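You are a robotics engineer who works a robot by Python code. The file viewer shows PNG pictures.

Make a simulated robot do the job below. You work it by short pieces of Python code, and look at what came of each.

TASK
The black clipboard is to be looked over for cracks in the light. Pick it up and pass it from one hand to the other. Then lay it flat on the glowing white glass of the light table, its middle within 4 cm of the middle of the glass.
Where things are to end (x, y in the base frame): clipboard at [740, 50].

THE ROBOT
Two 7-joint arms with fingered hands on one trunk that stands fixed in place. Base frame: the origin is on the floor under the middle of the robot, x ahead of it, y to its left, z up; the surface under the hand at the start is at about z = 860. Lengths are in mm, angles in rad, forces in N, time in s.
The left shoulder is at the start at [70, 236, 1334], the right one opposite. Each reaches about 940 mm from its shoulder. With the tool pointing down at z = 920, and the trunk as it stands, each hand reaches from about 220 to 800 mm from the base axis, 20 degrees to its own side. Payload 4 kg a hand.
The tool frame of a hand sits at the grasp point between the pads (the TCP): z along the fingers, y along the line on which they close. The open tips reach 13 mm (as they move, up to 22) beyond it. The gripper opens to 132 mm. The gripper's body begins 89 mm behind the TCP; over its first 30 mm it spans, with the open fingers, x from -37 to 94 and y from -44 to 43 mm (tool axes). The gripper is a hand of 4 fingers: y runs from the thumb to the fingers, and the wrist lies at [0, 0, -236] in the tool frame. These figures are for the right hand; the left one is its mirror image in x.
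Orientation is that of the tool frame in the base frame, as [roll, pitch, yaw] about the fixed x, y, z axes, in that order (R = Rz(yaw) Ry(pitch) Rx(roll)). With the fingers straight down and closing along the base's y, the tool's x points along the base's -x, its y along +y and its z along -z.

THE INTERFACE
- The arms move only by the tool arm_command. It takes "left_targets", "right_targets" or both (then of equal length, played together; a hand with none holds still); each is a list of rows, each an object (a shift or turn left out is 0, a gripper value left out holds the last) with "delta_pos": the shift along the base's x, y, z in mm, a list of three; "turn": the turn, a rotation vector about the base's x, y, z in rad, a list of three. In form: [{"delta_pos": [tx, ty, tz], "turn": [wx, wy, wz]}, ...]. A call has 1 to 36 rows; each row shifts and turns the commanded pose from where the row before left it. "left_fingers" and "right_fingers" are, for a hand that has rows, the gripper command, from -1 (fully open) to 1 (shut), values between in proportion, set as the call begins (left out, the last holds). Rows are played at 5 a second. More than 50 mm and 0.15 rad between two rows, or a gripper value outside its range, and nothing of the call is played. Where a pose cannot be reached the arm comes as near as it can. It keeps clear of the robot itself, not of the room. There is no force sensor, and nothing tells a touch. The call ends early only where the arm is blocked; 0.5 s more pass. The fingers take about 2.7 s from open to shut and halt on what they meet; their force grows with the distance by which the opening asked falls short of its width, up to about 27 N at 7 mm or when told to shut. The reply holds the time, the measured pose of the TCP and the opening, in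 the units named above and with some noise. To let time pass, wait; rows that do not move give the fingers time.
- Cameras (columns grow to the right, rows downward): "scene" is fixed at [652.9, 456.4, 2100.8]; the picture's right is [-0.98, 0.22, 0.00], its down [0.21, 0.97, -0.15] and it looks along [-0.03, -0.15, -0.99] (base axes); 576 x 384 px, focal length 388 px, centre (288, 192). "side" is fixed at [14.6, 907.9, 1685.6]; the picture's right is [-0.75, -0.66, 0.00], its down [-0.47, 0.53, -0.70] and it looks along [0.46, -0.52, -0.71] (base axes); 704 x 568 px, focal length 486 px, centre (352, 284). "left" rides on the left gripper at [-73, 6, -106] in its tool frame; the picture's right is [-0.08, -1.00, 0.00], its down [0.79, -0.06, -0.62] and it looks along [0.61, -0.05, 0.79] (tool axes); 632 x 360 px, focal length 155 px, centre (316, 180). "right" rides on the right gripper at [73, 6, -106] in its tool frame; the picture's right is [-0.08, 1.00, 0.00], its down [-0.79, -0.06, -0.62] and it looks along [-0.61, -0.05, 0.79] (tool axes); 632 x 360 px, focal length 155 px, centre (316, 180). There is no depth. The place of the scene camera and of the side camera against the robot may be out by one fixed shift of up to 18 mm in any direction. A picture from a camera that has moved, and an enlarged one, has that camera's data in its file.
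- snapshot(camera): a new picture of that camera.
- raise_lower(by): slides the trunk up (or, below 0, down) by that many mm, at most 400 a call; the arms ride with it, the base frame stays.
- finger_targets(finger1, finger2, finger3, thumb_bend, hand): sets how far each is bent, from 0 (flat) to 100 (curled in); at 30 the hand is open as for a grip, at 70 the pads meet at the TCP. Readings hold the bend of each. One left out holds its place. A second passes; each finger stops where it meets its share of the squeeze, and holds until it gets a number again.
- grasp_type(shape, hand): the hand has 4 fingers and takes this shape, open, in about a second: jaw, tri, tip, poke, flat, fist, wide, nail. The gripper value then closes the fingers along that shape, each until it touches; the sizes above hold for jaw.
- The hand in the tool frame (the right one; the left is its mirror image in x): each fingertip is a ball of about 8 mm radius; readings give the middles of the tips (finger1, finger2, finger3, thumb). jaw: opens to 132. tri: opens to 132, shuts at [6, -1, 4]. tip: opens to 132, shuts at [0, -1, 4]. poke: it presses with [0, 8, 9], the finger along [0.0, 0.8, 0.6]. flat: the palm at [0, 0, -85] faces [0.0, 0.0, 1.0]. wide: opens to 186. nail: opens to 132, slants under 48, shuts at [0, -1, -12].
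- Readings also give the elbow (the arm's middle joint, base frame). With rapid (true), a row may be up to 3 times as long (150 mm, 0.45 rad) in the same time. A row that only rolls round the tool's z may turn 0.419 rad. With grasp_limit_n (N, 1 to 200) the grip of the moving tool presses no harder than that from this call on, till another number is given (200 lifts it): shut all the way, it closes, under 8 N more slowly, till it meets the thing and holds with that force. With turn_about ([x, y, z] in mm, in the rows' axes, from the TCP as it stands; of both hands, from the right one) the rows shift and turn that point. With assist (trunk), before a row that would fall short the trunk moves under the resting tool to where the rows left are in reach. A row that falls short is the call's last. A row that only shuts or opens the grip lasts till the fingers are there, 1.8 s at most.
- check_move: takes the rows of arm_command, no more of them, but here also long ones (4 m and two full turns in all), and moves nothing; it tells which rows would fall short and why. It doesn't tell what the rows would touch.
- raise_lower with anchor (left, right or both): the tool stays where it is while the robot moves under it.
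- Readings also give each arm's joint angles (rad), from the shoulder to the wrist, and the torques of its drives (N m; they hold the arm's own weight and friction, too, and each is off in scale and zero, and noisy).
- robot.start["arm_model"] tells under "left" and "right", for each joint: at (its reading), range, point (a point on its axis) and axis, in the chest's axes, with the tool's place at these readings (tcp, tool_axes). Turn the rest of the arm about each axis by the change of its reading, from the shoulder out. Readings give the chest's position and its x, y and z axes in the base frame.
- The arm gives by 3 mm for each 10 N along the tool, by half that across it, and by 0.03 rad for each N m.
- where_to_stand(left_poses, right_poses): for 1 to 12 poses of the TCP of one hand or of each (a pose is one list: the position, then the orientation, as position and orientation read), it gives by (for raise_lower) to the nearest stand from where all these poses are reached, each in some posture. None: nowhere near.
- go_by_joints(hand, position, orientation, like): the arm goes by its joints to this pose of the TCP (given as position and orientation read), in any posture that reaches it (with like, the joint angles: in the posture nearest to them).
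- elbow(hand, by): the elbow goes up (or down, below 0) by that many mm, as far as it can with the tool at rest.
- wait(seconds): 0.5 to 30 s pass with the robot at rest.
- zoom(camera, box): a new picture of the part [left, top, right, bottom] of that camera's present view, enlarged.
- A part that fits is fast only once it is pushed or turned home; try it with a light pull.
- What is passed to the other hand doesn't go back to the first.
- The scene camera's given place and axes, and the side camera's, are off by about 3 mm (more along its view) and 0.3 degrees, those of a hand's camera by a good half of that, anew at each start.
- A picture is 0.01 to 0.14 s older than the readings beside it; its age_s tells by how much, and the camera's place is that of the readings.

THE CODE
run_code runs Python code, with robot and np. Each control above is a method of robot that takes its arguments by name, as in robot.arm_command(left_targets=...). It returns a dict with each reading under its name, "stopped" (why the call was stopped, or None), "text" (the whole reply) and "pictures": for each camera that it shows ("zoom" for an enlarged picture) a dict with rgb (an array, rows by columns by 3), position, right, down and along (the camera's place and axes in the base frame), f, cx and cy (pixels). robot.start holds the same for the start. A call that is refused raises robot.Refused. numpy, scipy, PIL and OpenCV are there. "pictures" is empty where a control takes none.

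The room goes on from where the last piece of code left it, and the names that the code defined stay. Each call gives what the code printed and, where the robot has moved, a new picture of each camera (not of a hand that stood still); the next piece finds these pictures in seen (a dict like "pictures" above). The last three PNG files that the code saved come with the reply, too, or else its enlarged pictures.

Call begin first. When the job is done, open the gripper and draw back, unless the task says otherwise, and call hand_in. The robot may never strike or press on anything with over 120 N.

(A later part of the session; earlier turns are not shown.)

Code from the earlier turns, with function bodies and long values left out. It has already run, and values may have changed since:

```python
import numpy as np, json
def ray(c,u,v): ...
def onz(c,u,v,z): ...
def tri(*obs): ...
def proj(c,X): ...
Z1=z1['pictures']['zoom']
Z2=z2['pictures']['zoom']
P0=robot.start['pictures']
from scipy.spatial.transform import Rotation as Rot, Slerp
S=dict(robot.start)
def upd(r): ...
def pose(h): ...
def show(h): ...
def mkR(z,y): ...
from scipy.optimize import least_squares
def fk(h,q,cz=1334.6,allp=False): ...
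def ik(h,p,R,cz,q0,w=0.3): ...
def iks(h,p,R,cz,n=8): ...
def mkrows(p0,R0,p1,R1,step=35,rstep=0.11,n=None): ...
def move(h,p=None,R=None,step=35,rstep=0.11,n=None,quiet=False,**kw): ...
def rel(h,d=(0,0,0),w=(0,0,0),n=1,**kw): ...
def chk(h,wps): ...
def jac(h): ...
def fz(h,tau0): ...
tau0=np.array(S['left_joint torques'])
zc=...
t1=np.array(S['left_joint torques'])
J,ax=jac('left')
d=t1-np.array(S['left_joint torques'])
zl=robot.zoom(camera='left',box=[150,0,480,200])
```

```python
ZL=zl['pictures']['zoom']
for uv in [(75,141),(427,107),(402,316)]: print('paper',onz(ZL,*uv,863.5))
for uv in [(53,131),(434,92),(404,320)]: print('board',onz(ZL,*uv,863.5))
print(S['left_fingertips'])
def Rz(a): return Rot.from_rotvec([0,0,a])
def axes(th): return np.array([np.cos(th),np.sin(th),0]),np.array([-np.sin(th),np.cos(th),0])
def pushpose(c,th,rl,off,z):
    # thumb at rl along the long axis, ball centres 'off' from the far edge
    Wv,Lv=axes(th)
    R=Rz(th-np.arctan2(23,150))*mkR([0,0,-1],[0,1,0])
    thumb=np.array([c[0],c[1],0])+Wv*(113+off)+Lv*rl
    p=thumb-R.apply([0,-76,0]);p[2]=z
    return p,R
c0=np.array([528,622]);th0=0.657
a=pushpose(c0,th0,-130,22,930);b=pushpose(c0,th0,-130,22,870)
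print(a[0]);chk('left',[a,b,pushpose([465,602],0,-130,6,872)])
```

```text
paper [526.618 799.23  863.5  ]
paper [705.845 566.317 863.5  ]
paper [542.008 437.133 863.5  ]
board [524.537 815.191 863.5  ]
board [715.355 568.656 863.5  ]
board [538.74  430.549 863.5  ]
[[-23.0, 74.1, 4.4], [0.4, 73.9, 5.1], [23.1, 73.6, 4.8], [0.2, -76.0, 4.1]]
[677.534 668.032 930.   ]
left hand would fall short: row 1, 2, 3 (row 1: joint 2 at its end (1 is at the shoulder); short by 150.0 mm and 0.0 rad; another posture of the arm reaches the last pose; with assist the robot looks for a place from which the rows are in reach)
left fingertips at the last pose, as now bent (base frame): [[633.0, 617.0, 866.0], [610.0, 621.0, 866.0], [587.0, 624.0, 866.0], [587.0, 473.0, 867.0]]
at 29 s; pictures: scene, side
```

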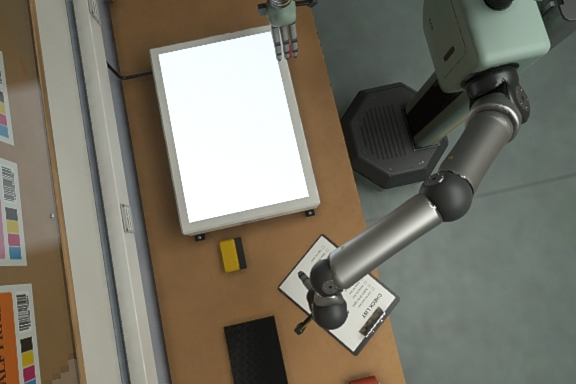

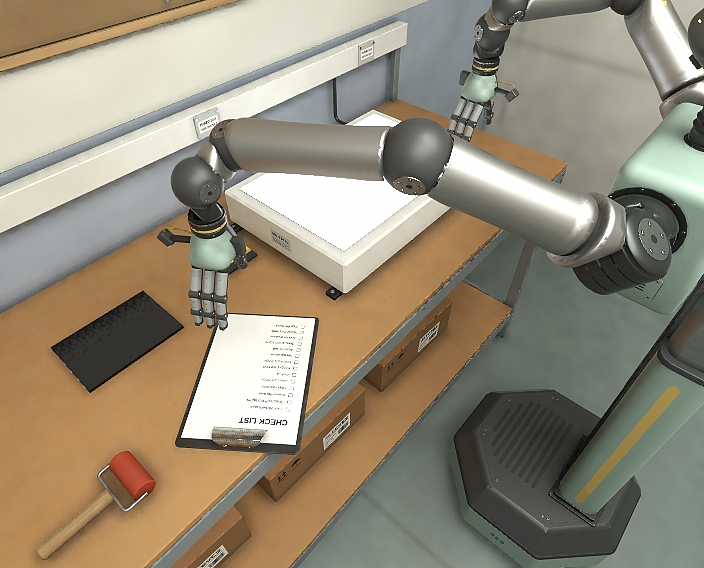

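```python
def pushpose(c,th,rl,off,zb,tilt=0.5):
    # zb: height of the ball centres
    Wv,Lv=axes(th)
    R=Rz(th-np.arctan2(23,150))*mkR([0,0,-1],[0,1,0])
    R=Rot.from_rotvec(-Lv*tilt)*R
    thumb=np.array([c[0],c[1],zb])+Wv*(113+off)+Lv*rl
    return thumb-R.apply([0,-76,4.3]),R
c0=np.array([529,624]);th0=0.657
for tilt in (0.4,0.55,0.7):
    a=pushpose(c0,th0,-130,22,925,tilt);b=pushpose(c0,th0,-130,22,864,tilt)
    print(tilt,a[0],a[1].as_matrix()[:,2],[ (b[0]+b[1].apply(t)).round(0) for t in S['left_fingertips']])
    chk('left',[a,b,pushpose([500,612],0.33,-130,6,866,tilt),pushpose([465,602],0,-130,6,866,tilt),pushpose([415,602],0,-75,6,866,tilt)])
```

```text
0.4 [676.488 668.454 933.446] [ 0.308  0.238 -0.921] [array([660., 744., 882.]), array([641., 734., 872.]), array([623., 723., 863.]), array([715., 603., 864.])]
left hand would fall short: row 2 (row 2: joint 1, 2 at its end (1 is at the shoulder); short by 24.0 mm and 0.0 rad; another posture of the arm reaches the last pose; with assist the robot looks for a place from which the rows are in reach)
left fingertips at the last pose, as now bent (base frame): [[579.0, 672.0, 882.0], [558.0, 676.0, 874.0], [537.0, 680.0, 865.0], [537.0, 528.0, 865.0]]
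0.55 [675.409 667.621 934.687] [ 0.414  0.319 -0.853] [array([658., 742., 888.]), array([640., 733., 875.]), array([623., 723., 863.]), array([715., 603., 864.])]
every row is in reach
left fingertips at the last pose, as now bent (base frame): [[576.0, 672.0, 889.0], [557.0, 676.0, 877.0], [537.0, 679.0, 865.0], [537.0, 528.0, 865.0]]
0.7 [674.196 666.685 935.709] [ 0.51   0.393 -0.765] [array([654., 740., 893.]), array([639., 732., 878.]), array([623., 723., 864.]), array([715., 603., 864.])]
every row is in reach
left fingertips at the last pose, as now bent (base frame): [[572.0, 672.0, 894.0], [555.0, 676.0, 880.0], [538.0, 679.0, 865.0], [537.0, 528.0, 865.0]]
at 29 s; pictures: scene, side
```

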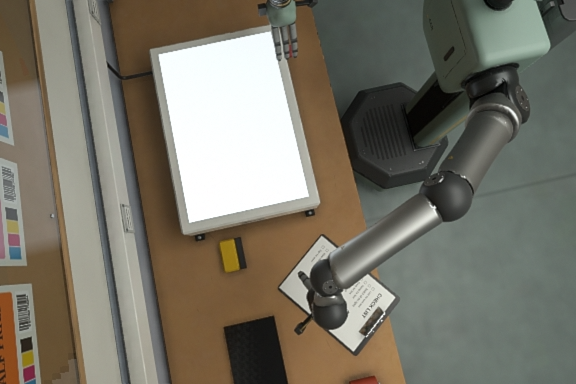

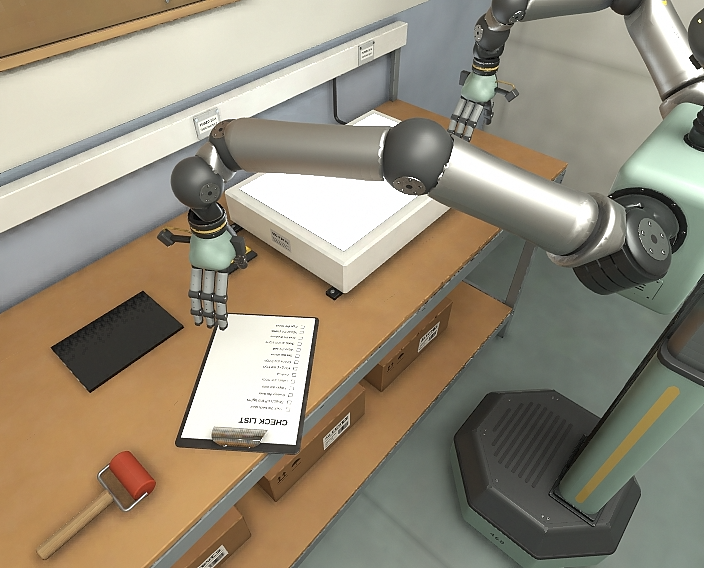

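```python
TILT=0.55
a=pushpose(c0,th0,-130,22,940,TILT)
r=move('left',*a,step=25,rstep=0.08)
b=pushpose(c0,th0,-130,22,878,TILT)
r=move('left',*b,step=15)
def tips(h):
    p,R=pose(h);return np.array([p+R.apply(t) for t in S[h+'_fingertips']]).round(1)
print(tips('left'))
tau0=np.array(S['left_joint torques'])
for i in range(8):
    rel('left',(0,0,-2),n=1)
    f=fz('left',tau0)
    print(S['left_position'],round(f,1),tips('left')[2:,2],S['left_bend'])
    if f>2.2:break
z=robot.zoom(camera='side',box=[130,270,330,450])
```

```text
err [ 3.2  3.5 -2.7] [ 0.001 -0.003 -0.003]
left p [678.6 671.1 947. ] z [ 0.417  0.319 -0.851] y [-0.499  0.863  0.079] gap 131.9 bend [30.0, 30.0, 30.0, 26.0]
   q [-0.997, 2.271, 0.377, 1.105, -0.677, 0.188, -2.3] tau [24.37, 8.42, 3.78, -4.39, 0.64, -0.37, -0.03] elbow [280.8, 492.4, 1304.1] chest [5.0, 3.1, 1203.7]
err [-0.5 -1.   1.9] [0.004 0.004 0.008]
left p [674.9 666.6 889.6] z [ 0.408  0.325 -0.853] y [-0.508  0.857  0.084] gap 131.9 bend [30.0, 30.0, 30.0, 26.0]
   q [-1.121, 2.274, 0.384, 1.101, -0.586, 0.141, -2.239] tau [23.75, 7.25, 3.66, -4.54, 0.53, -0.24, -0.1] elbow [292.6, 495.9, 1284.1] chest [5.0, 2.7, 1203.7]
[[656.5 740.7 903.9]
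 [639.2 731.5 891.3]
 [622.  722.1 879.8]
 [715.  602.7 879.6]]
[675.1, 666.1, 886.8] 0.2 [877.  876.8] [30.0, 30.0, 30.0, 26.0]
[674.8, 666.2, 886.4] -0.2 [876.6 876.4] [30.0, 30.0, 30.0, 26.0]
[675.4, 664.2, 882.4] 0.1 [872.6 872.4] [30.0, 30.0, 30.0, 26.0]
[673.6, 665.3, 881.5] 0.2 [871.7 871.5] [30.0, 30.0, 30.0, 26.0]
[674.3, 665.4, 880.1] -0.3 [870.3 870.1] [30.0, 30.0, 30.0, 26.0]
[674.2, 664.9, 879.5] 0.5 [869.5 869.7] [30.0, 30.0, 30.0, 26.0]
[675.2, 664.3, 877.7] 2.1 [867.3 870.2] [30.0, 30.0, 30.0, 31.0]
[675.5, 664.8, 877.6] 4.7 [866.9 869.8] [30.0, 30.0, 30.0, 30.0]
at 37 s; pictures: scene, left, side, 052_zoom.png
```

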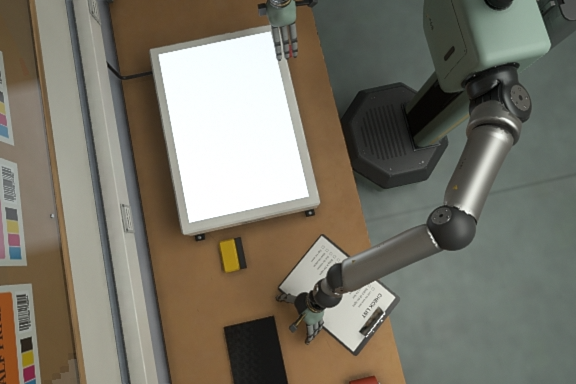

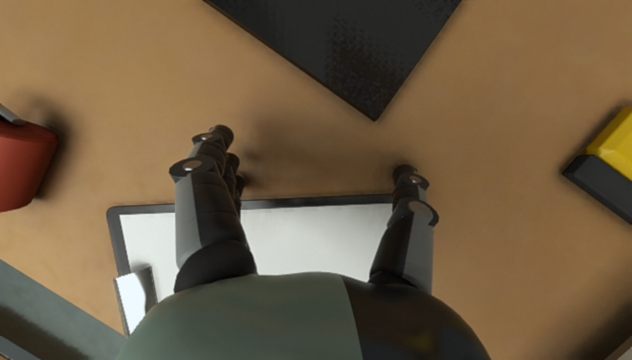

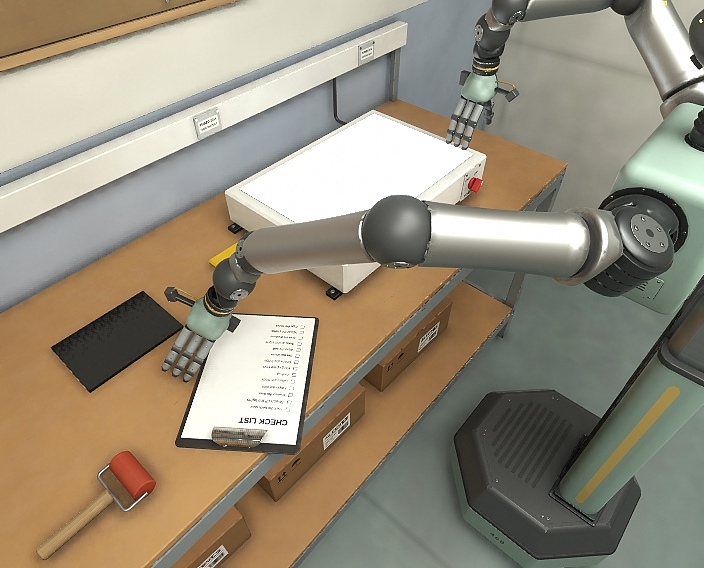

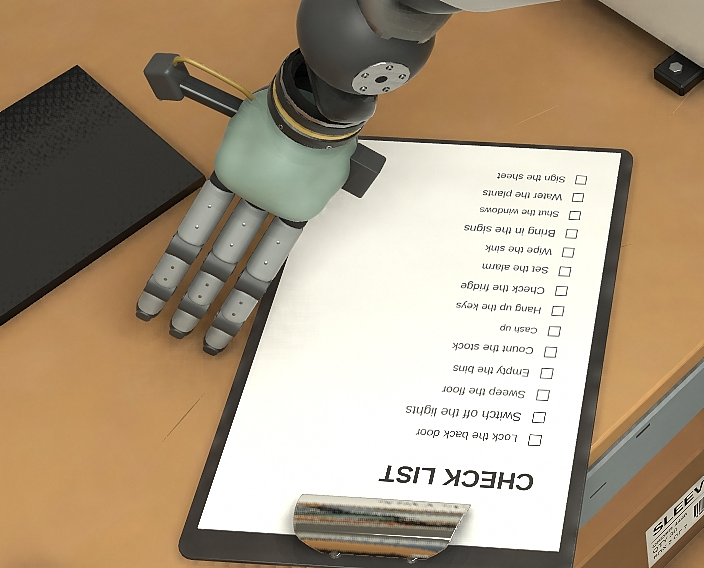

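```python
def pathrows(wps,step=6,rstep=0.04):
    rows=[]
    for (p0,R0),(p1,R1) in zip(wps[:-1],wps[1:]): rows+=mkrows(np.array(p0,float),R0,p1,R1,step,rstep)
    return rows
rel('left',(0,0,2),n=1)
wps=[pushpose(c0,th0,-130,22,868,TILT),pushpose(c0,th0,-130,6.5,868,TILT)]
c=c0.astype(float).copy();th=th0
for i in range(12):
    c-=axes(th-0.014)[0][:2]*3.0;th-=0.028
    wps.append(pushpose(c,th,-130,6.5,868,TILT))
rows=pathrows(wps,step=7);print(len(rows),c,th)
r=upd(robot.arm_command(left_targets=rows));show('left');print(tips('left'),wps[-1][0])
c1,th1=c.copy(),th
```

```text
15 [497.367 607.168] 0.32099999999999973
left p [636.  593.2 878.3] z [ 0.496  0.163 -0.853] y [-0.198  0.978  0.071] gap 131.6 bend [30.0, 30.0, 29.0, 30.0]
   q [-0.874, 2.164, 0.194, 1.482, -0.422, 0.037, -2.459] tau [17.68, 9.93, 3.68, -1.56, 0.13, 0.46, -0.25] elbow [242.1, 519.7, 1307.1] chest [4.6, 1.7, 1202.1]
[[642.9 669.4 891.7]
 [623.6 666.2 879. ]
 [603.2 664.3 867.4]
 [652.3 519.4 870.7]] [635.264 595.187 877.687]
at 41 s; pictures: scene, left, side
```

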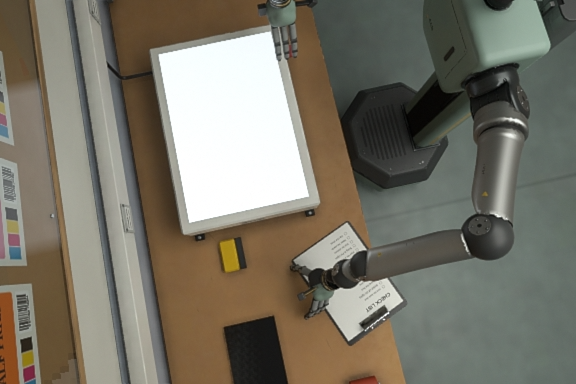

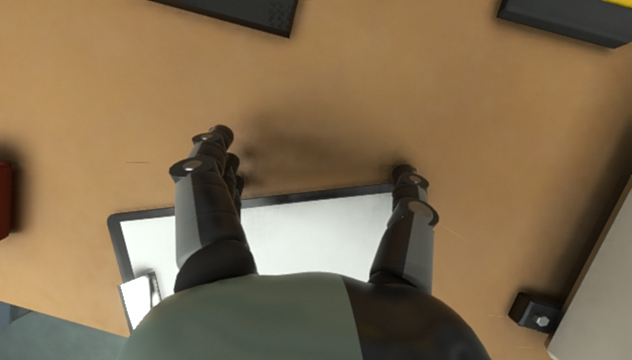

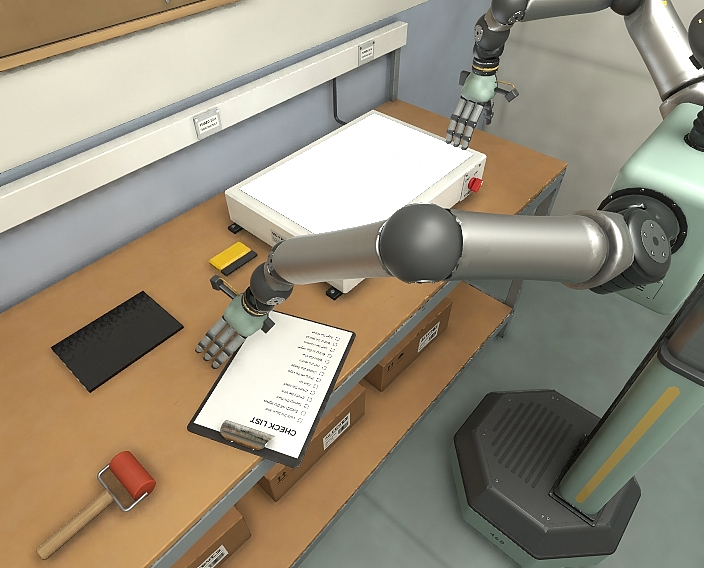

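```python
import cv2
def paper_fit(c,z,guess,side_thr=None,draw=None):
    # fit the sheet's rectangle (209 x 294) lying at height z to edges in picture c; guess=(x,y,th) of the sheet's middle
    g=cv2.GaussianBlur(c['rgb'].astype(np.float32).min(2),(0,0),0.7)
    from scipy.ndimage import map_coordinates
    x=np.array(guess,float)
    for rad in (14,7,4):
        Wv,Lv=axes(x[2]);C=np.array([x[0],x[1],z]);obs=[]
        for k,(nv,tv,hn,ht) in enumerate([(Wv,Lv,104.5,140),(-Wv,Lv,104.5,140),(Lv,Wv,147,98),(-Lv,Wv,147,98)]):
            for s in np.linspace(-ht,ht,25):
                if k==2 and abs(s)<62: continue
                ds=np.arange(-rad,rad+.01,0.25)
                uv=np.array([proj(c,C+nv*(hn+d)+tv*s) for d in ds])
                if uv.min()<2 or uv[:,0].max()>g.shape[1]-3 or uv[:,1].max()>g.shape[0]-3: continue
                pr=map_coordinates(g,[uv[:,1]-.5,uv[:,0]-.5],order=1)
                gr=pr[:-8]-pr[8:];i=np.argmax(gr)
                if gr[i]>25 and pr[:i+5].max()>140: obs.append((k,C+nv*(hn+ds[i+4])+tv*s))
        def f(y):
            Wv,Lv=axes(y[2]);C=np.array([y[0],y[1],z]);N=[Wv,-Wv,Lv,-Lv];H=[104.5,104.5,147,147]
            return np.array([(P-C)@N[k]-H[k] for k,P in obs])
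        s=least_squares(f,x,loss='cauchy',f_scale=1.5);x=s.x
    return x.round(3),len(obs),[sum(1 for k,_ in obs if k==j) for j in range(4)],round(float(np.median(np.abs(s.fun))),2)
print('start',paper_fit(Z1,863.5,(532,618,.657)),paper_fit(Z2,863.5,(532,618,.657)),paper_fit(ZL,863.5,(532,618,.657)))
def look(z,g,cams=('side','scene')):
    out=[]
    for cam in cams:
        c=P0[cam];uv=np.array([proj(c,[g[0]+a,g[1]+b,z]) for a in(-190,190) for b in(-190,190)])
        lo=np.maximum(uv.min(0),0);hi=np.minimum(uv.max(0),[c['rgb'].shape[1],c['rgb'].shape[0]])
        zz=robot.zoom(camera=cam,box=[int(lo[0]),int(lo[1]),int(hi[0]),int(hi[1])])['pictures']['zoom']
        try: print(cam,paper_fit(zz,z,g))
        except Exception as e: print(cam,e)
        out.append(zz)
    return out
pts=[onz(seen['scene'],*uv,863.5) for uv in [(291,260),(348,220),(409,304),(350,347)]];print(np.array(pts),np.mean(pts,0))
o=look(863.5,(492,608,0.38))
```

```text
start (array([532.391, 618.198,   0.659]), 85, [25, 25, 10, 25], 0.25) (array([532.894, 614.984,   0.657]), 85, [25, 25, 10, 25], 0.24) (array([533.511, 618.352,   0.657]), 78, [25, 23, 5, 25], 0.27)
[[650.199 487.904 863.5  ]
 [445.254 404.245 863.5  ]
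 [322.799 697.382 863.5  ]
 [531.266 781.332 863.5  ]] [487.379 592.716 863.5  ]
side (array([479.309, 616.29 ,   0.391]), 48, [19, 23, 0, 6], 0.13)
scene (array([479.888, 613.362,   0.389]), 30, [13, 15, 0, 2], 0.06)
at 41 s; pictures: 057_zoom.png, 058_zoom.png
```

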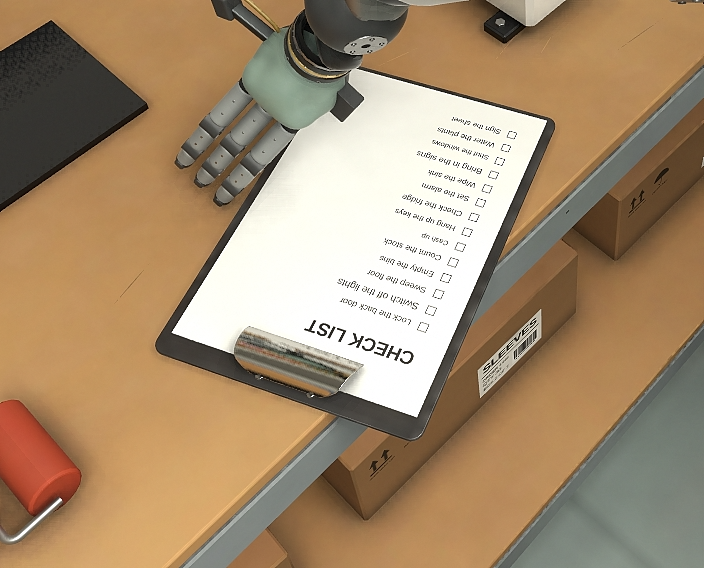

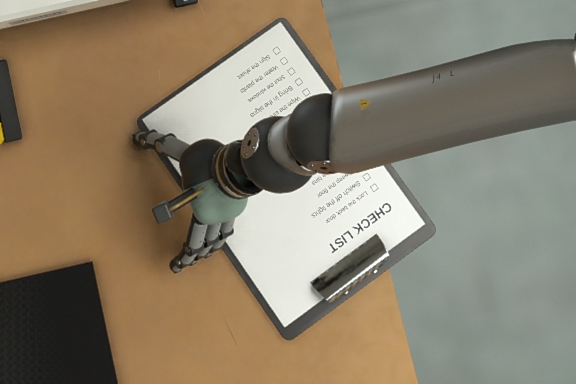

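```python
print(paper_fit(o[0],863.5,(489,592,.39)),paper_fit(o[1],863.5,(489,592,.39)))
c=np.array([487.,596.]);th=0.39
def push2(c,th,thh):
    Wv,Lv=axes(th)
    p,R=pushpose(c,thh,-134,6.5,868,TILT)
    thumb=np.array([c[0],c[1],868])+Wv*119.5-Lv*134
    return thumb-R.apply([0,-76,4.3]),R
wps=[push2(c,th,th1)]
for i in range(13):
    c-=axes(th-0.009)[0][:2]*3.0;th-=0.018
    wps.append(push2(c,th,th-0.069))
rows=pathrows(wps,step=7);print(len(rows),c,th)
r=upd(robot.arm_command(left_targets=rows));show('left');print(tips('left'),wps[-1][0])
o=look(863.5,(c[0]+1,c[1]-5,th))
```

```text
(array([490.13 , 590.287,   0.392]), 77, [18, 25, 10, 24], 0.22) (array([490.684, 587.175,   0.39 ]), 64, [13, 16, 10, 25], 0.23)
13 [449.529 585.509] 0.15599999999999997
left p [593.5 547.6 878.9] z [ 0.526  0.049 -0.849] y [0.032 0.997 0.077] gap 131.5 bend [30.0, 30.0, 31.0, 27.0]
   q [-0.661, 2.07, 0.037, 1.698, -0.367, 0.002, -2.695] tau [14.53, 11.35, 3.62, -1.3, 0.0, 0.33, -0.25] elbow [199.3, 540.0, 1315.0] chest [4.3, 1.5, 1202.1]
[[617.7 620.1 892.9]
 [598.2 621.5 880.1]
 [579.3 622.1 868.5]
 [592.9 473.6 869.8]] [589.414 547.198 877.687]
side (array([450.045, 581.379,   0.169]), 78, [19, 25, 10, 24], 0.24)
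scene (array([450.781, 578.232,   0.167]), 66, [15, 16, 10, 25], 0.26)
at 44 s; pictures: scene, left, side, 060_zoom.png, 061_zoom.png
```

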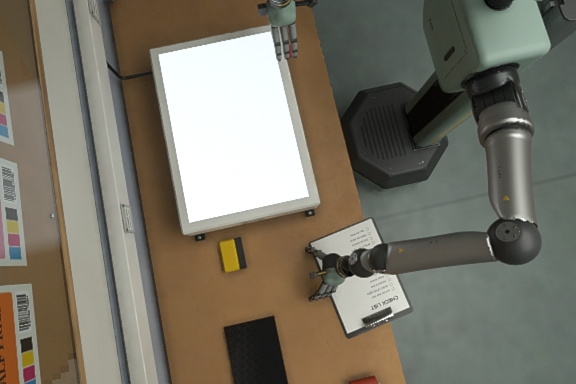

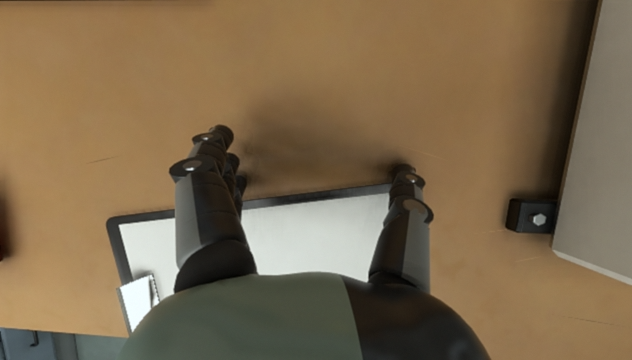

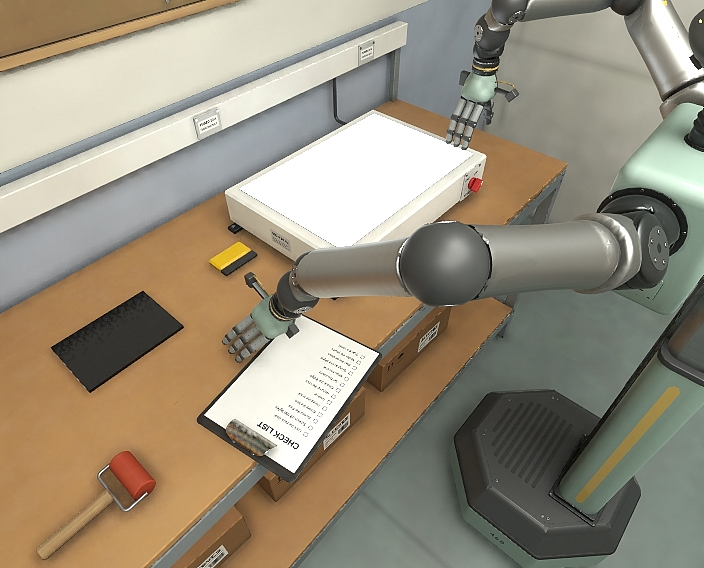

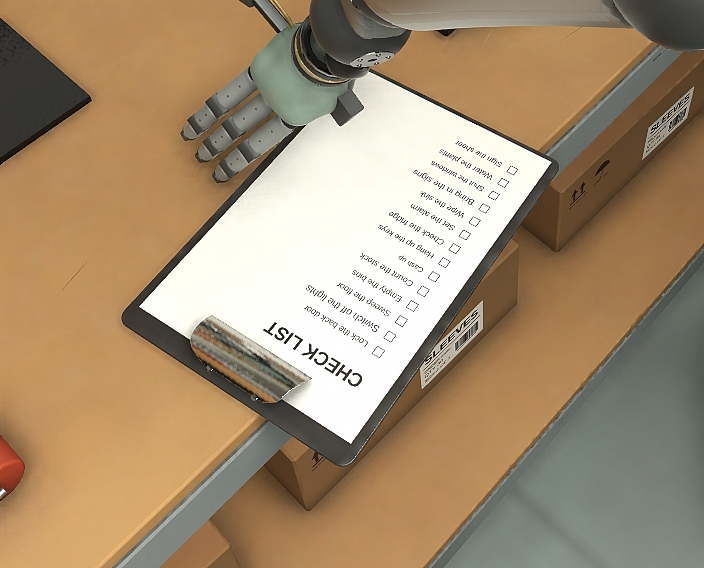

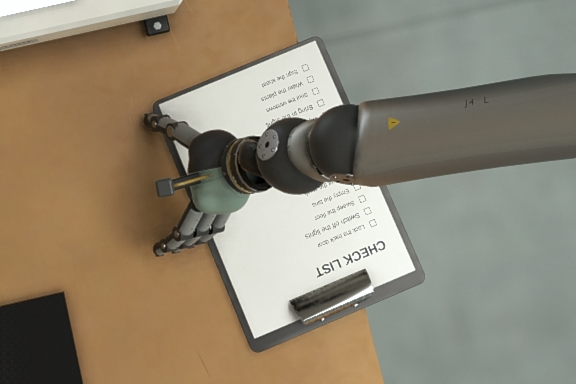

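```python
c=np.array([449.5,586.5]);th=0.168
wps=[push2(c,th,0.087)]
for i in range(12):
    c-=axes(th-0.007)[0][:2]*2.35;th-=0.0135
    wps.append(push2(c,th,th-0.081+0.004*(i+1)))
rows=pathrows(wps,step=7);print(len(rows),c,th)
r=upd(robot.arm_command(left_targets=rows));show('left');print(tips('left'),wps[-1][0])
rel('left',(14,0,2),n=3)
rel('left',(0,0,100),n=5);show('left')
o=look(863.5,(c[0]+1,c[1]-5,th))
```

```text
12 [421.437 584.059] 0.00599999999999999
left p [555.1 525.3 878.4] z [ 0.528 -0.015 -0.849] y [0.146 0.986 0.074] gap 131.9 bend [30.0, 30.0, 30.0, 30.0]
   q [-0.464, 1.988, -0.117, 1.834, -0.377, -0.019, -2.845] tau [11.18, 13.66, 3.93, -0.83, 0.01, 0.13, -0.29] elbow [160.3, 554.5, 1312.0] chest [3.1, 2.0, 1204.3]
[[587.5 594.6 892.1]
 [568.3 598.2 879.3]
 [549.1 602.1 868.3]
 [546.  451.8 869.6]] [551.336 525.669 877.687]
left p [566.4 525.6 978.7] z [ 0.523 -0.01  -0.852] y [0.152 0.985 0.082] gap 130.5 bend [30.0, 30.0, 30.0, 31.0]
   q [-0.225, 2.107, -0.154, 1.855, -0.52, 0.134, -2.768] tau [14.21, 15.23, 6.09, -2.89, 1.01, -0.19, -0.08] elbow [140.9, 537.8, 1366.6] chest [3.5, 2.5, 1204.3]
side (array([421.663, 579.881,   0.018]), 85, [25, 25, 10, 25], 0.26)
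scene (array([422.374, 576.851,   0.017]), 70, [17, 18, 10, 25], 0.24)
at 49 s; pictures: scene, left, side, 066_zoom.png, 067_zoom.png
```

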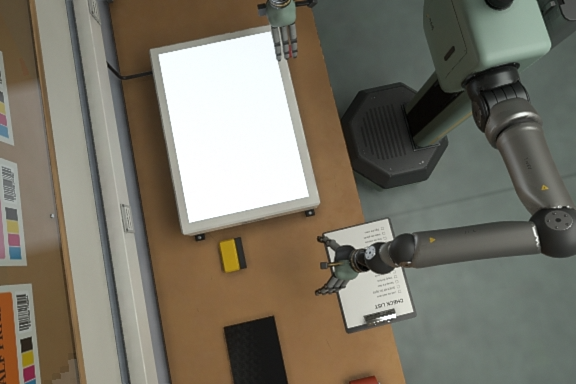

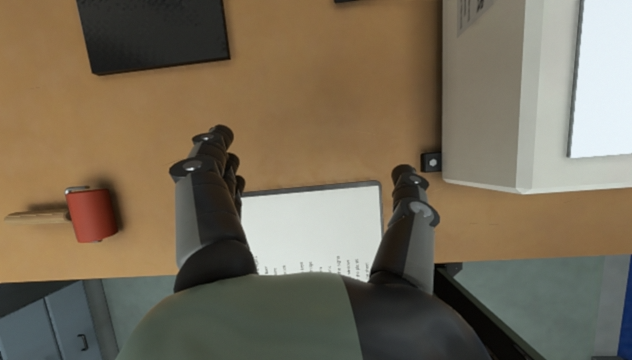

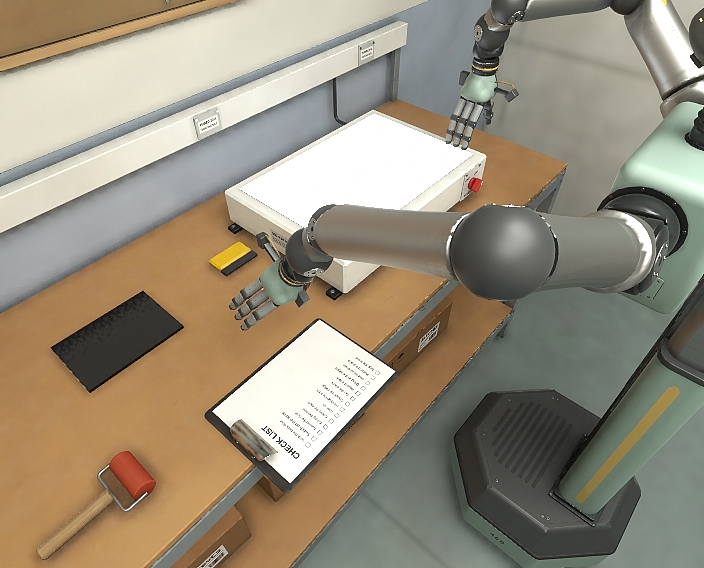

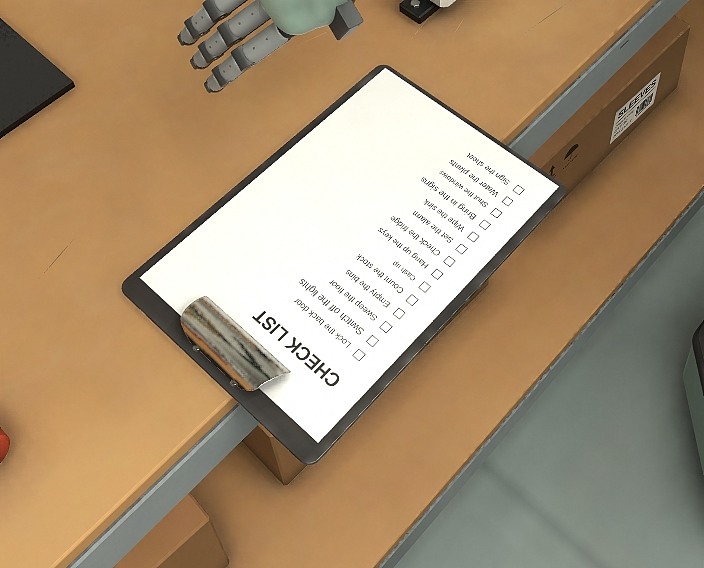

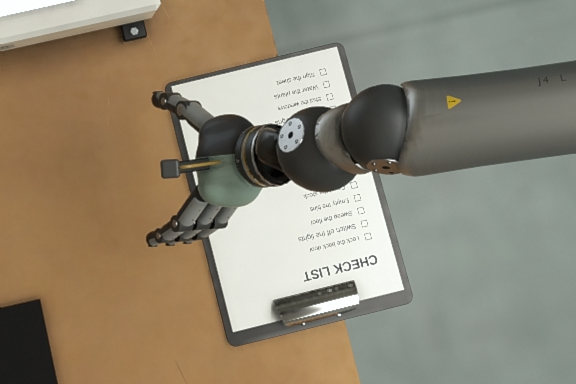

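```python
r=upd(robot.raise_lower(by=130));show('left')
RH=mkR([1,0,0],[0,0,1])
def track(h,wps,q0,cz,n=4):
    q=np.array(q0)
    for (p0,R0),(p1,R1) in zip(wps[:-1],wps[1:]):
        for s in np.linspace(0,1,n+1)[1:]:
            p=np.array(p0)*(1-s)+np.array(p1)*s;R=Rot.from_rotvec((R1*R0.inv()).as_rotvec()*s)*R0
            q,e,mar=ik(h,p,R,cz,q)
        print(np.array(p1),q.round(2),'e',round(e,2),'mar',round(mar,2),'elbow',fk(h,q,cz,True)[2][3].round(0))
    return q
for o_ in iks('left',[330,620,1050],RH,1334,10):
    print(o_[0].round(2),round(o_[1],2),o_[2].round(0))
    track('left',[([330,620,1050],RH),([260,600,1000],RH),([260,600,862],RH),([370,600,862],RH),([370,600,1100],RH),([400,45,1120],Rz(-np.pi/2)*RH)],o_[0],1334)
```

```text
left p [ 565.9  524.7 1107.4] z [ 0.523 -0.009 -0.852] y [0.15  0.985 0.082] gap 130.5 bend [30.0, 30.0, 30.0, 31.0]
   q [-0.225, 2.105, -0.152, 1.855, -0.522, 0.134, -2.768] tau [14.92, 15.92, 6.38, -2.78, 0.88, -0.11, -0.03] elbow [142.1, 538.6, 1494.4] chest [4.5, 2.6, 1333.4]
[-0.63  0.27  1.2   1.78 -0.91  0.48  0.53] 0.52 [-114.  356. 1063.]
[ 260  600 1000] [-0.74  0.18  1.19  1.7  -0.95  0.66  0.37] e 0.0 mar 0.41 elbow [-149.  325. 1078.]
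[260 600 862] [-0.68  0.34  0.86  1.21 -0.84  0.91  0.09] e 0.0 mar 0.47 elbow [-115.  373. 1072.]
[370 600 862] [-0.49  0.37  0.78  1.22 -0.73  0.73  0.16] e 0.0 mar 0.66 elbow [ -59.  382. 1045.]
[ 370  600 1100] [-0.57  0.28  1.21  1.94 -0.9   0.33  0.66] e 0.0 mar 0.57 elbow [ -96.  359. 1054.]
[ 400   45 1120] [ 0.27  1.02 -0.6   2.12 -0.55  0.61  0.83] e 0.0 mar 0.39 elbow [ 148.  523. 1153.]
[ 1.73  2.31 -2.57  1.81  0.66  0.55  1.23] 0.0 [-145.  504. 1273.]
[ 260  600 1000] [ 1.85  2.57 -2.57  1.75  0.39  0.77  1.03] e 0.78 mar 0.0 elbow [-194.  439. 1231.]
[260 600 862] [ 2.7   2.57 -2.3   0.58 -1.47  1.02 -0.54] e 5.0 mar 0.0 elbow [ -30.  445. 1074.]
[370 600 862] [ 2.97  2.57 -2.19  0.49 -1.45  0.71 -0.54] e 5.82 mar 0.0 elbow [  40.  447. 1058.]
[ 370  600 1100] [ 1.28  2.05 -2.4   1.93  1.03  0.29  1.38] e 0.0 mar 0.17 elbow [ -72.  554. 1353.]
[ 400   45 1120] [ 0.27  1.02 -0.6   2.12 -0.55  0.61  0.83] e 0.0 mar 0.39 elbow [ 148.  523. 1153.]
at 52 s; pictures: scene, right, left, side
```

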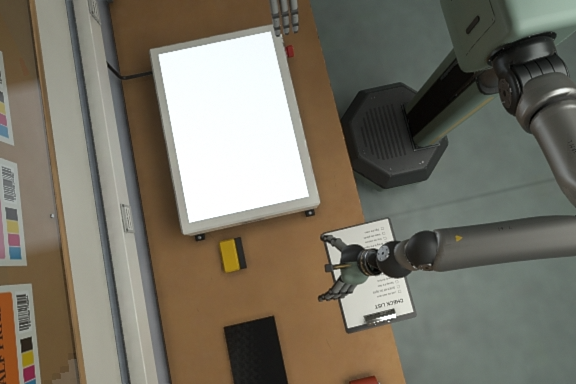

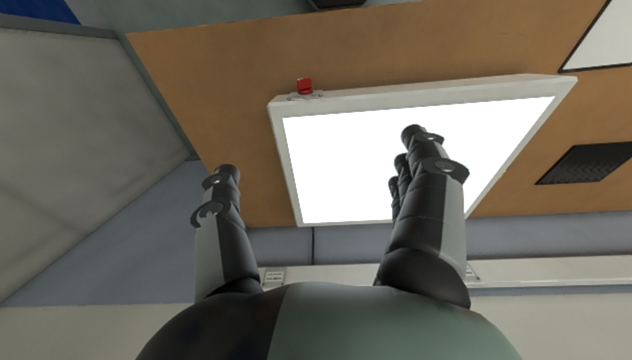

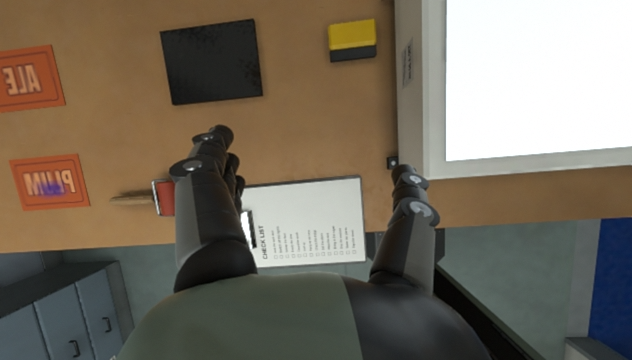

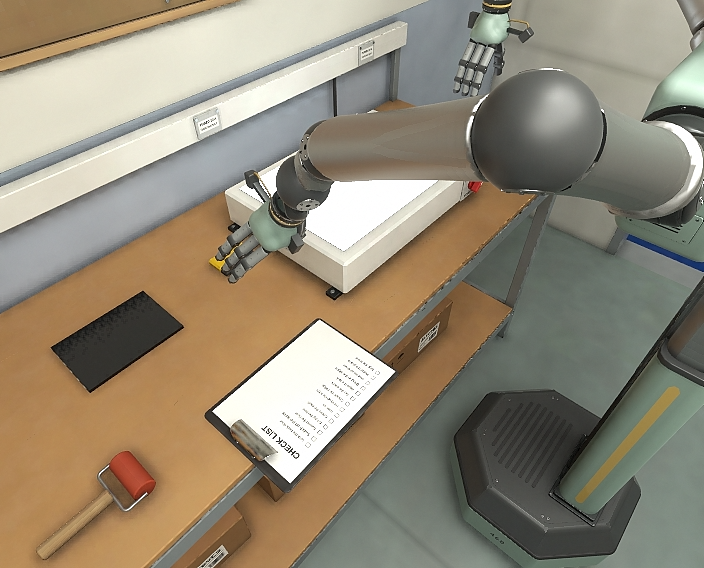

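```python
pt=np.array([350,620,1120.])
qg,e,mar=ik('left',pt,RH,1334,[-0.63,0.27,1.2,1.78,-0.91,0.48,0.53]);print(qg,e,mar)
q0=np.array(S['left_joint angles'])
for s in np.linspace(0,1,9):
    P,M,pts,_=fk('left',q0*(1-s)+qg*s,1334,True);print(P.round(0),M[:,2].round(2),pts[3].round(0))
try:
    r=upd(robot.go_by_joints(hand='left',position=pt.tolist(),orientation=RH.as_euler('xyz').tolist(),like=qg.tolist()))
    show('left')
except robot.Refused as ex: print('refused',ex)
```

```text
[-0.604  0.315  1.288  1.923 -0.926  0.375  0.709] 0.0006044762388982216 0.539895421195919
[ 563.  523. 1114.] [ 0.53 -0.01 -0.85] [ 138.  537. 1497.]
[ 579.  458. 1102.] [ 0.57 -0.22 -0.79] [ 128.  566. 1430.]
[ 587.  417. 1112.] [ 0.63 -0.38 -0.68] [ 110.  581. 1360.]
[ 588.  405. 1133.] [ 0.7  -0.48 -0.53] [  84.  581. 1291.]
[ 577.  422. 1155.] [ 0.77 -0.51 -0.37] [  51.  567. 1226.]
[ 551.  463. 1168.] [ 0.85 -0.47 -0.23] [  13.  537. 1169.]
[ 506.  517. 1166.] [ 0.93 -0.36 -0.11] [ -27.  494. 1121.]
[ 439.  574. 1149.] [ 0.98 -0.2  -0.03] [ -68.  438. 1086.]
[ 350.  620. 1120.] [1. 0. 0.] [-104.  372. 1065.]
left p [ 350.4  619.3 1120.6] z [ 1.     0.003 -0.   ] y [0.    0.002 1.   ] gap 130.6 bend [30.0, 30.0, 30.0, 31.0]
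   q [-0.833, 0.375, 1.162, 1.963, -0.599, 0.45, 0.836] tau [-5.86, 9.52, 6.04, 5.02, 1.47, 0.81, -0.08] elbow [-154.0, 388.3, 1113.4] chest [2.6, 2.4, 1333.4]
at 56 s; pictures: scene, left, side
```

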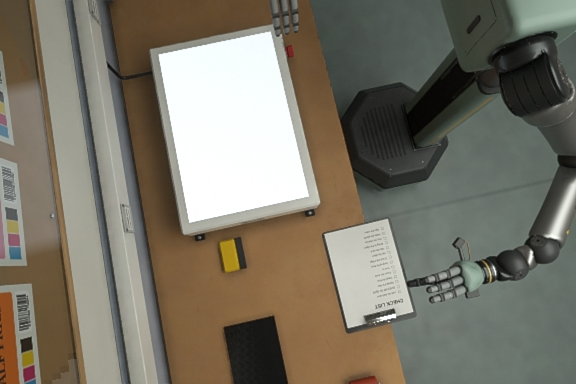

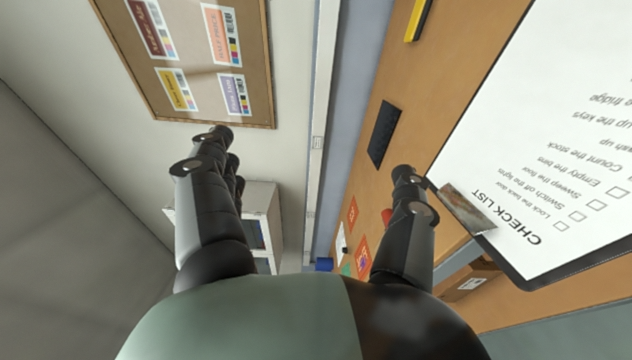

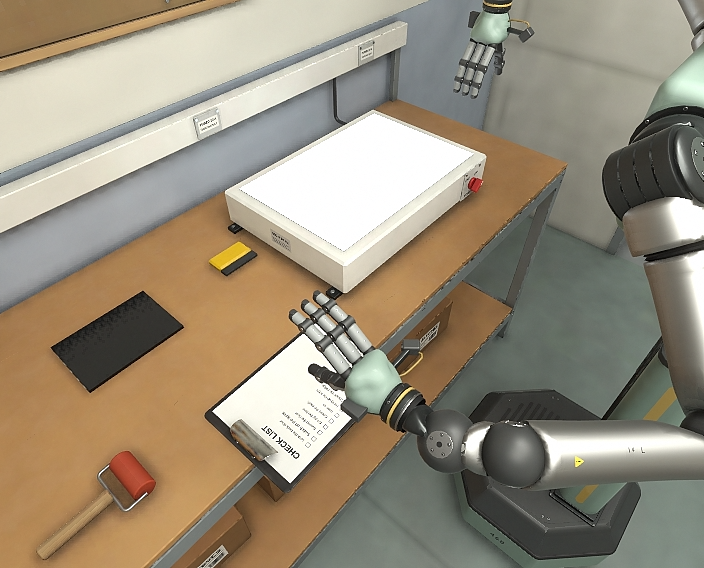

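```python
chk('left',[([265,597,1020],RH),([265,597,863],RH),([370,597,863],RH)])
r=move('left',[262,597,1020],RH,step=25,left_fingers=0.48)
r=move('left',[268,597,863],RH,step=18)
print(S['left_fingertips'],tips('left'))
z=robot.zoom(camera='side',box=[190,300,470,560])
```

```text
every row is in reach
left fingertips at the last pose, as now bent (base frame): [[375.0, 575.0, 936.0], [375.0, 598.0, 936.0], [375.0, 621.0, 936.0], [373.0, 598.0, 787.0]]
err [ 0.2  0.7 -0.1] [-0.001 -0.001 -0.002]
left p [ 262.2  597.7 1019.9] z [ 1.    -0.002  0.001] y [-0.001  0.001  1.   ] gap 52.3 bend [58.0, 57.0, 58.0, 51.0]
   q [-0.932, 0.225, 1.054, 1.803, -0.609, 0.721, 0.579] tau [-10.54, 7.34, 5.88, 5.48, 0.89, 0.91, -0.01] elbow [-185.9, 338.3, 1121.6] chest [1.7, 3.3, 1333.5]
err [-0.3  2.   0.4] [-0.003 -0.002 -0.005]
left p [267.7 599.  863.4] z [ 1.    -0.005  0.002] y [-0.002  0.003  1.   ] gap 34.5 bend [60.0, 60.0, 60.0, 59.0]
   q [-0.756, 0.367, 0.728, 1.285, -0.548, 0.955, 0.291] tau [-8.12, 8.97, 4.73, 4.96, 0.38, 0.93, -0.01] elbow [-131.2, 380.1, 1089.6] chest [1.7, 2.7, 1334.2]
[[-22.8, 24.7, 5.5], [-0.4, 25.9, 5.2], [23.2, 25.3, 5.3], [0.0, -27.1, 4.5]] [[273.  576.2 888.2]
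 [272.9 598.7 889.3]
 [273.1 622.3 888.6]
 [272.2 598.9 836.3]]
at 61 s; pictures: scene, left, side, 076_zoom.png
```

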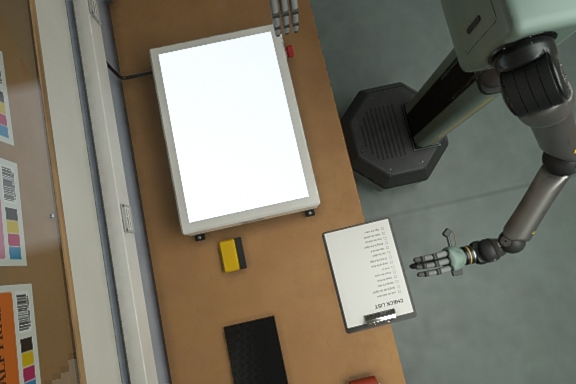

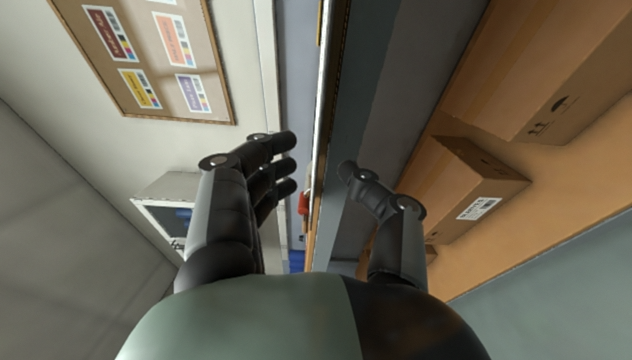

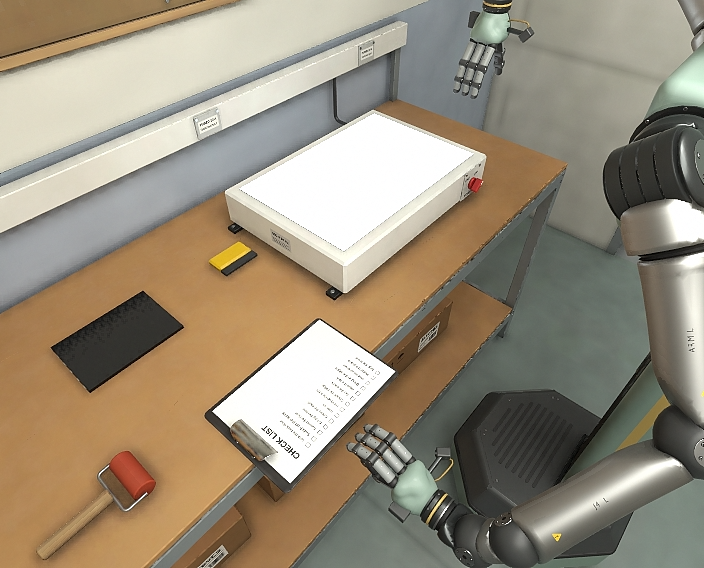

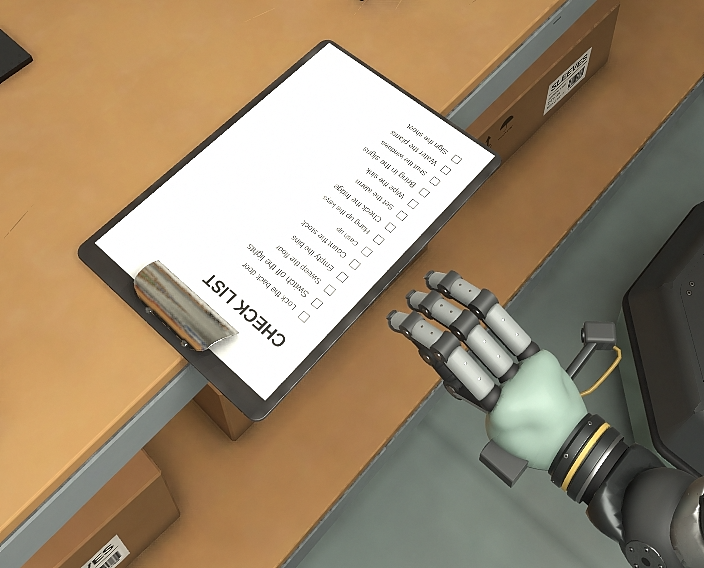

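```python
r=move('left',[373,597,863],RH,step=9)
print(tips('left'))
def avgtau(h,n=4):
    T=[]
    for i in range(n):
        upd(robot.wait(seconds=0.5));T.append(S[h+'_joint torques'])
    return np.mean(T,0)
tauL0=avgtau('left');print(tauL0)
z=robot.zoom(camera='side',box=[190,300,470,560])
z=robot.zoom(camera='left',box=[190,80,450,290])
```

```text
err [ 0.  -1.9 -0.2] [0.005 0.001 0.006]
left p [373.  595.1 862.8] z [ 1.     0.006 -0.001] y [ 0.001 -0.005  1.   ] gap 34.5 bend [60.0, 60.0, 60.0, 59.0]
   q [-0.565, 0.396, 0.663, 1.299, -0.508, 0.761, 0.305] tau [-2.26, 11.26, 3.86, 5.51, 0.54, 1.0, 0.0] elbow [-77.5, 386.9, 1056.4] chest [2.1, 2.5, 1334.2]
[[378.7 572.2 887.4]
 [378.2 594.6 888.7]
 [378.2 618.2 888.2]
 [377.5 595.3 835.7]]
[-2.512 10.915  4.058  5.857  0.497  0.975 -0.037]
at 66 s; pictures: scene, left, side, 083_zoom.png, 084_zoom.png
```

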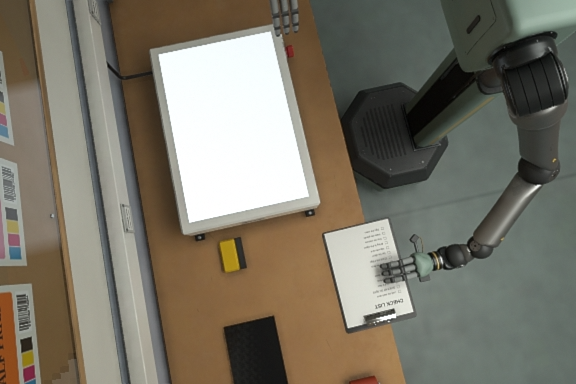

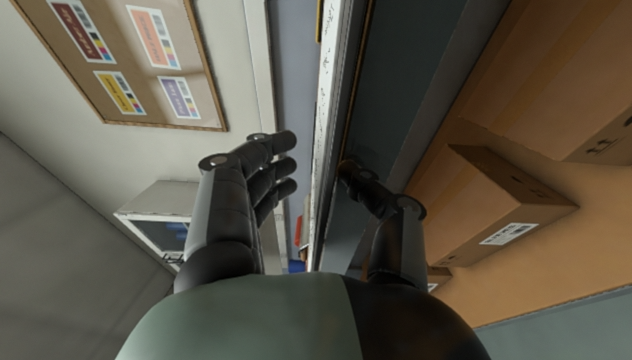

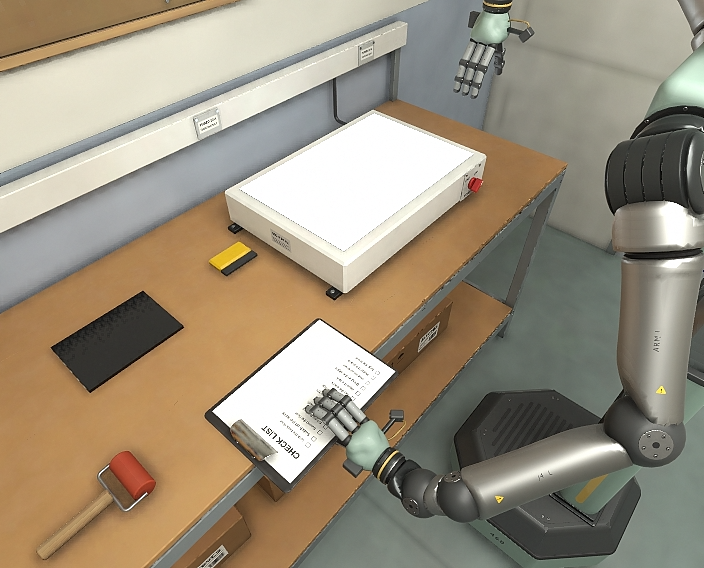

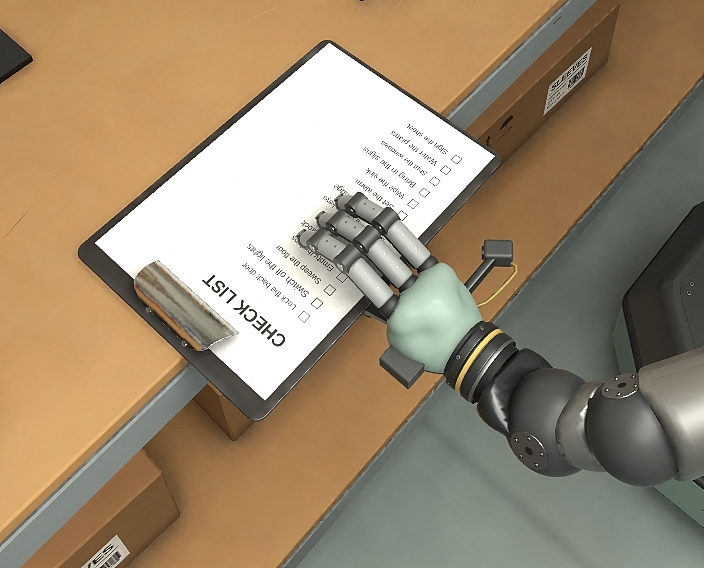

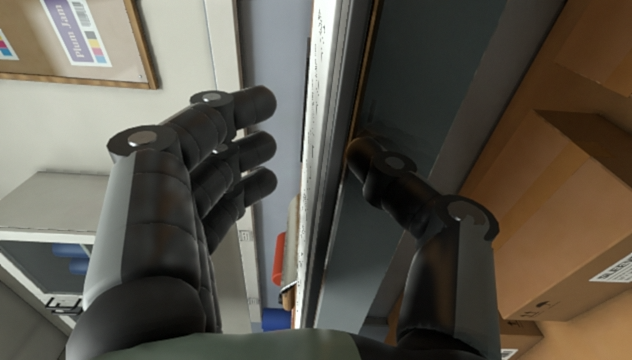

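```python
rel('left',n=5,left_fingers=0.82);print(S['left_finger_gap'],S['left_fingertips'])
rel('left',n=10,left_fingers=1.0);show('left');print(S['left_fingertips'])
zs0=robot.zoom(camera='left',box=[190,80,450,290])
rel('left',(0,0,25),n=8);show('left');print(S['left_fingertips'])
z=robot.zoom(camera='side',box=[190,300,470,560])
z=robot.zoom(camera='left',box=[190,80,450,290])
```

```text
12.2 [[-23.3, 14.0, 5.4], [-1.1, 14.1, 4.5], [22.7, 14.2, 5.5], [-0.3, -15.9, 3.6]]
left p [373.2 594.9 862.9] z [ 1.     0.006 -0.   ] y [ 0.    -0.005  1.   ] gap 0.1 bend [71.0, 71.0, 71.0, 70.0]
   q [-0.565, 0.394, 0.663, 1.3, -0.506, 0.759, 0.304] tau [-2.06, 11.69, 4.24, 6.24, 0.54, 1.26, -0.01] elbow [-77.5, 386.9, 1056.4] chest [2.1, 2.6, 1334.2]
[[-22.5, 6.8, 4.1], [-0.4, 7.5, 5.0], [22.9, 6.1, 5.2], [-0.2, -8.7, 2.5]]
left p [372.5 593.  886.5] z [ 1.     0.004 -0.002] y [ 0.002 -0.008  1.   ] gap 0.1 bend [71.0, 71.0, 71.0, 70.0]
   q [-0.606, 0.372, 0.709, 1.405, -0.515, 0.703, 0.342] tau [-1.71, 10.49, 4.87, 6.84, 0.86, 1.29, 0.01] elbow [-89.7, 383.7, 1058.4] chest [2.1, 2.7, 1334.2]
[[-23.2, 7.6, 5.7], [-0.4, 7.5, 5.0], [23.2, 6.7, 4.4], [-0.2, -8.7, 2.5]]
at 72 s; pictures: scene, left, side, 088_zoom.png, 090_zoom.png, 091_zoom.png
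```

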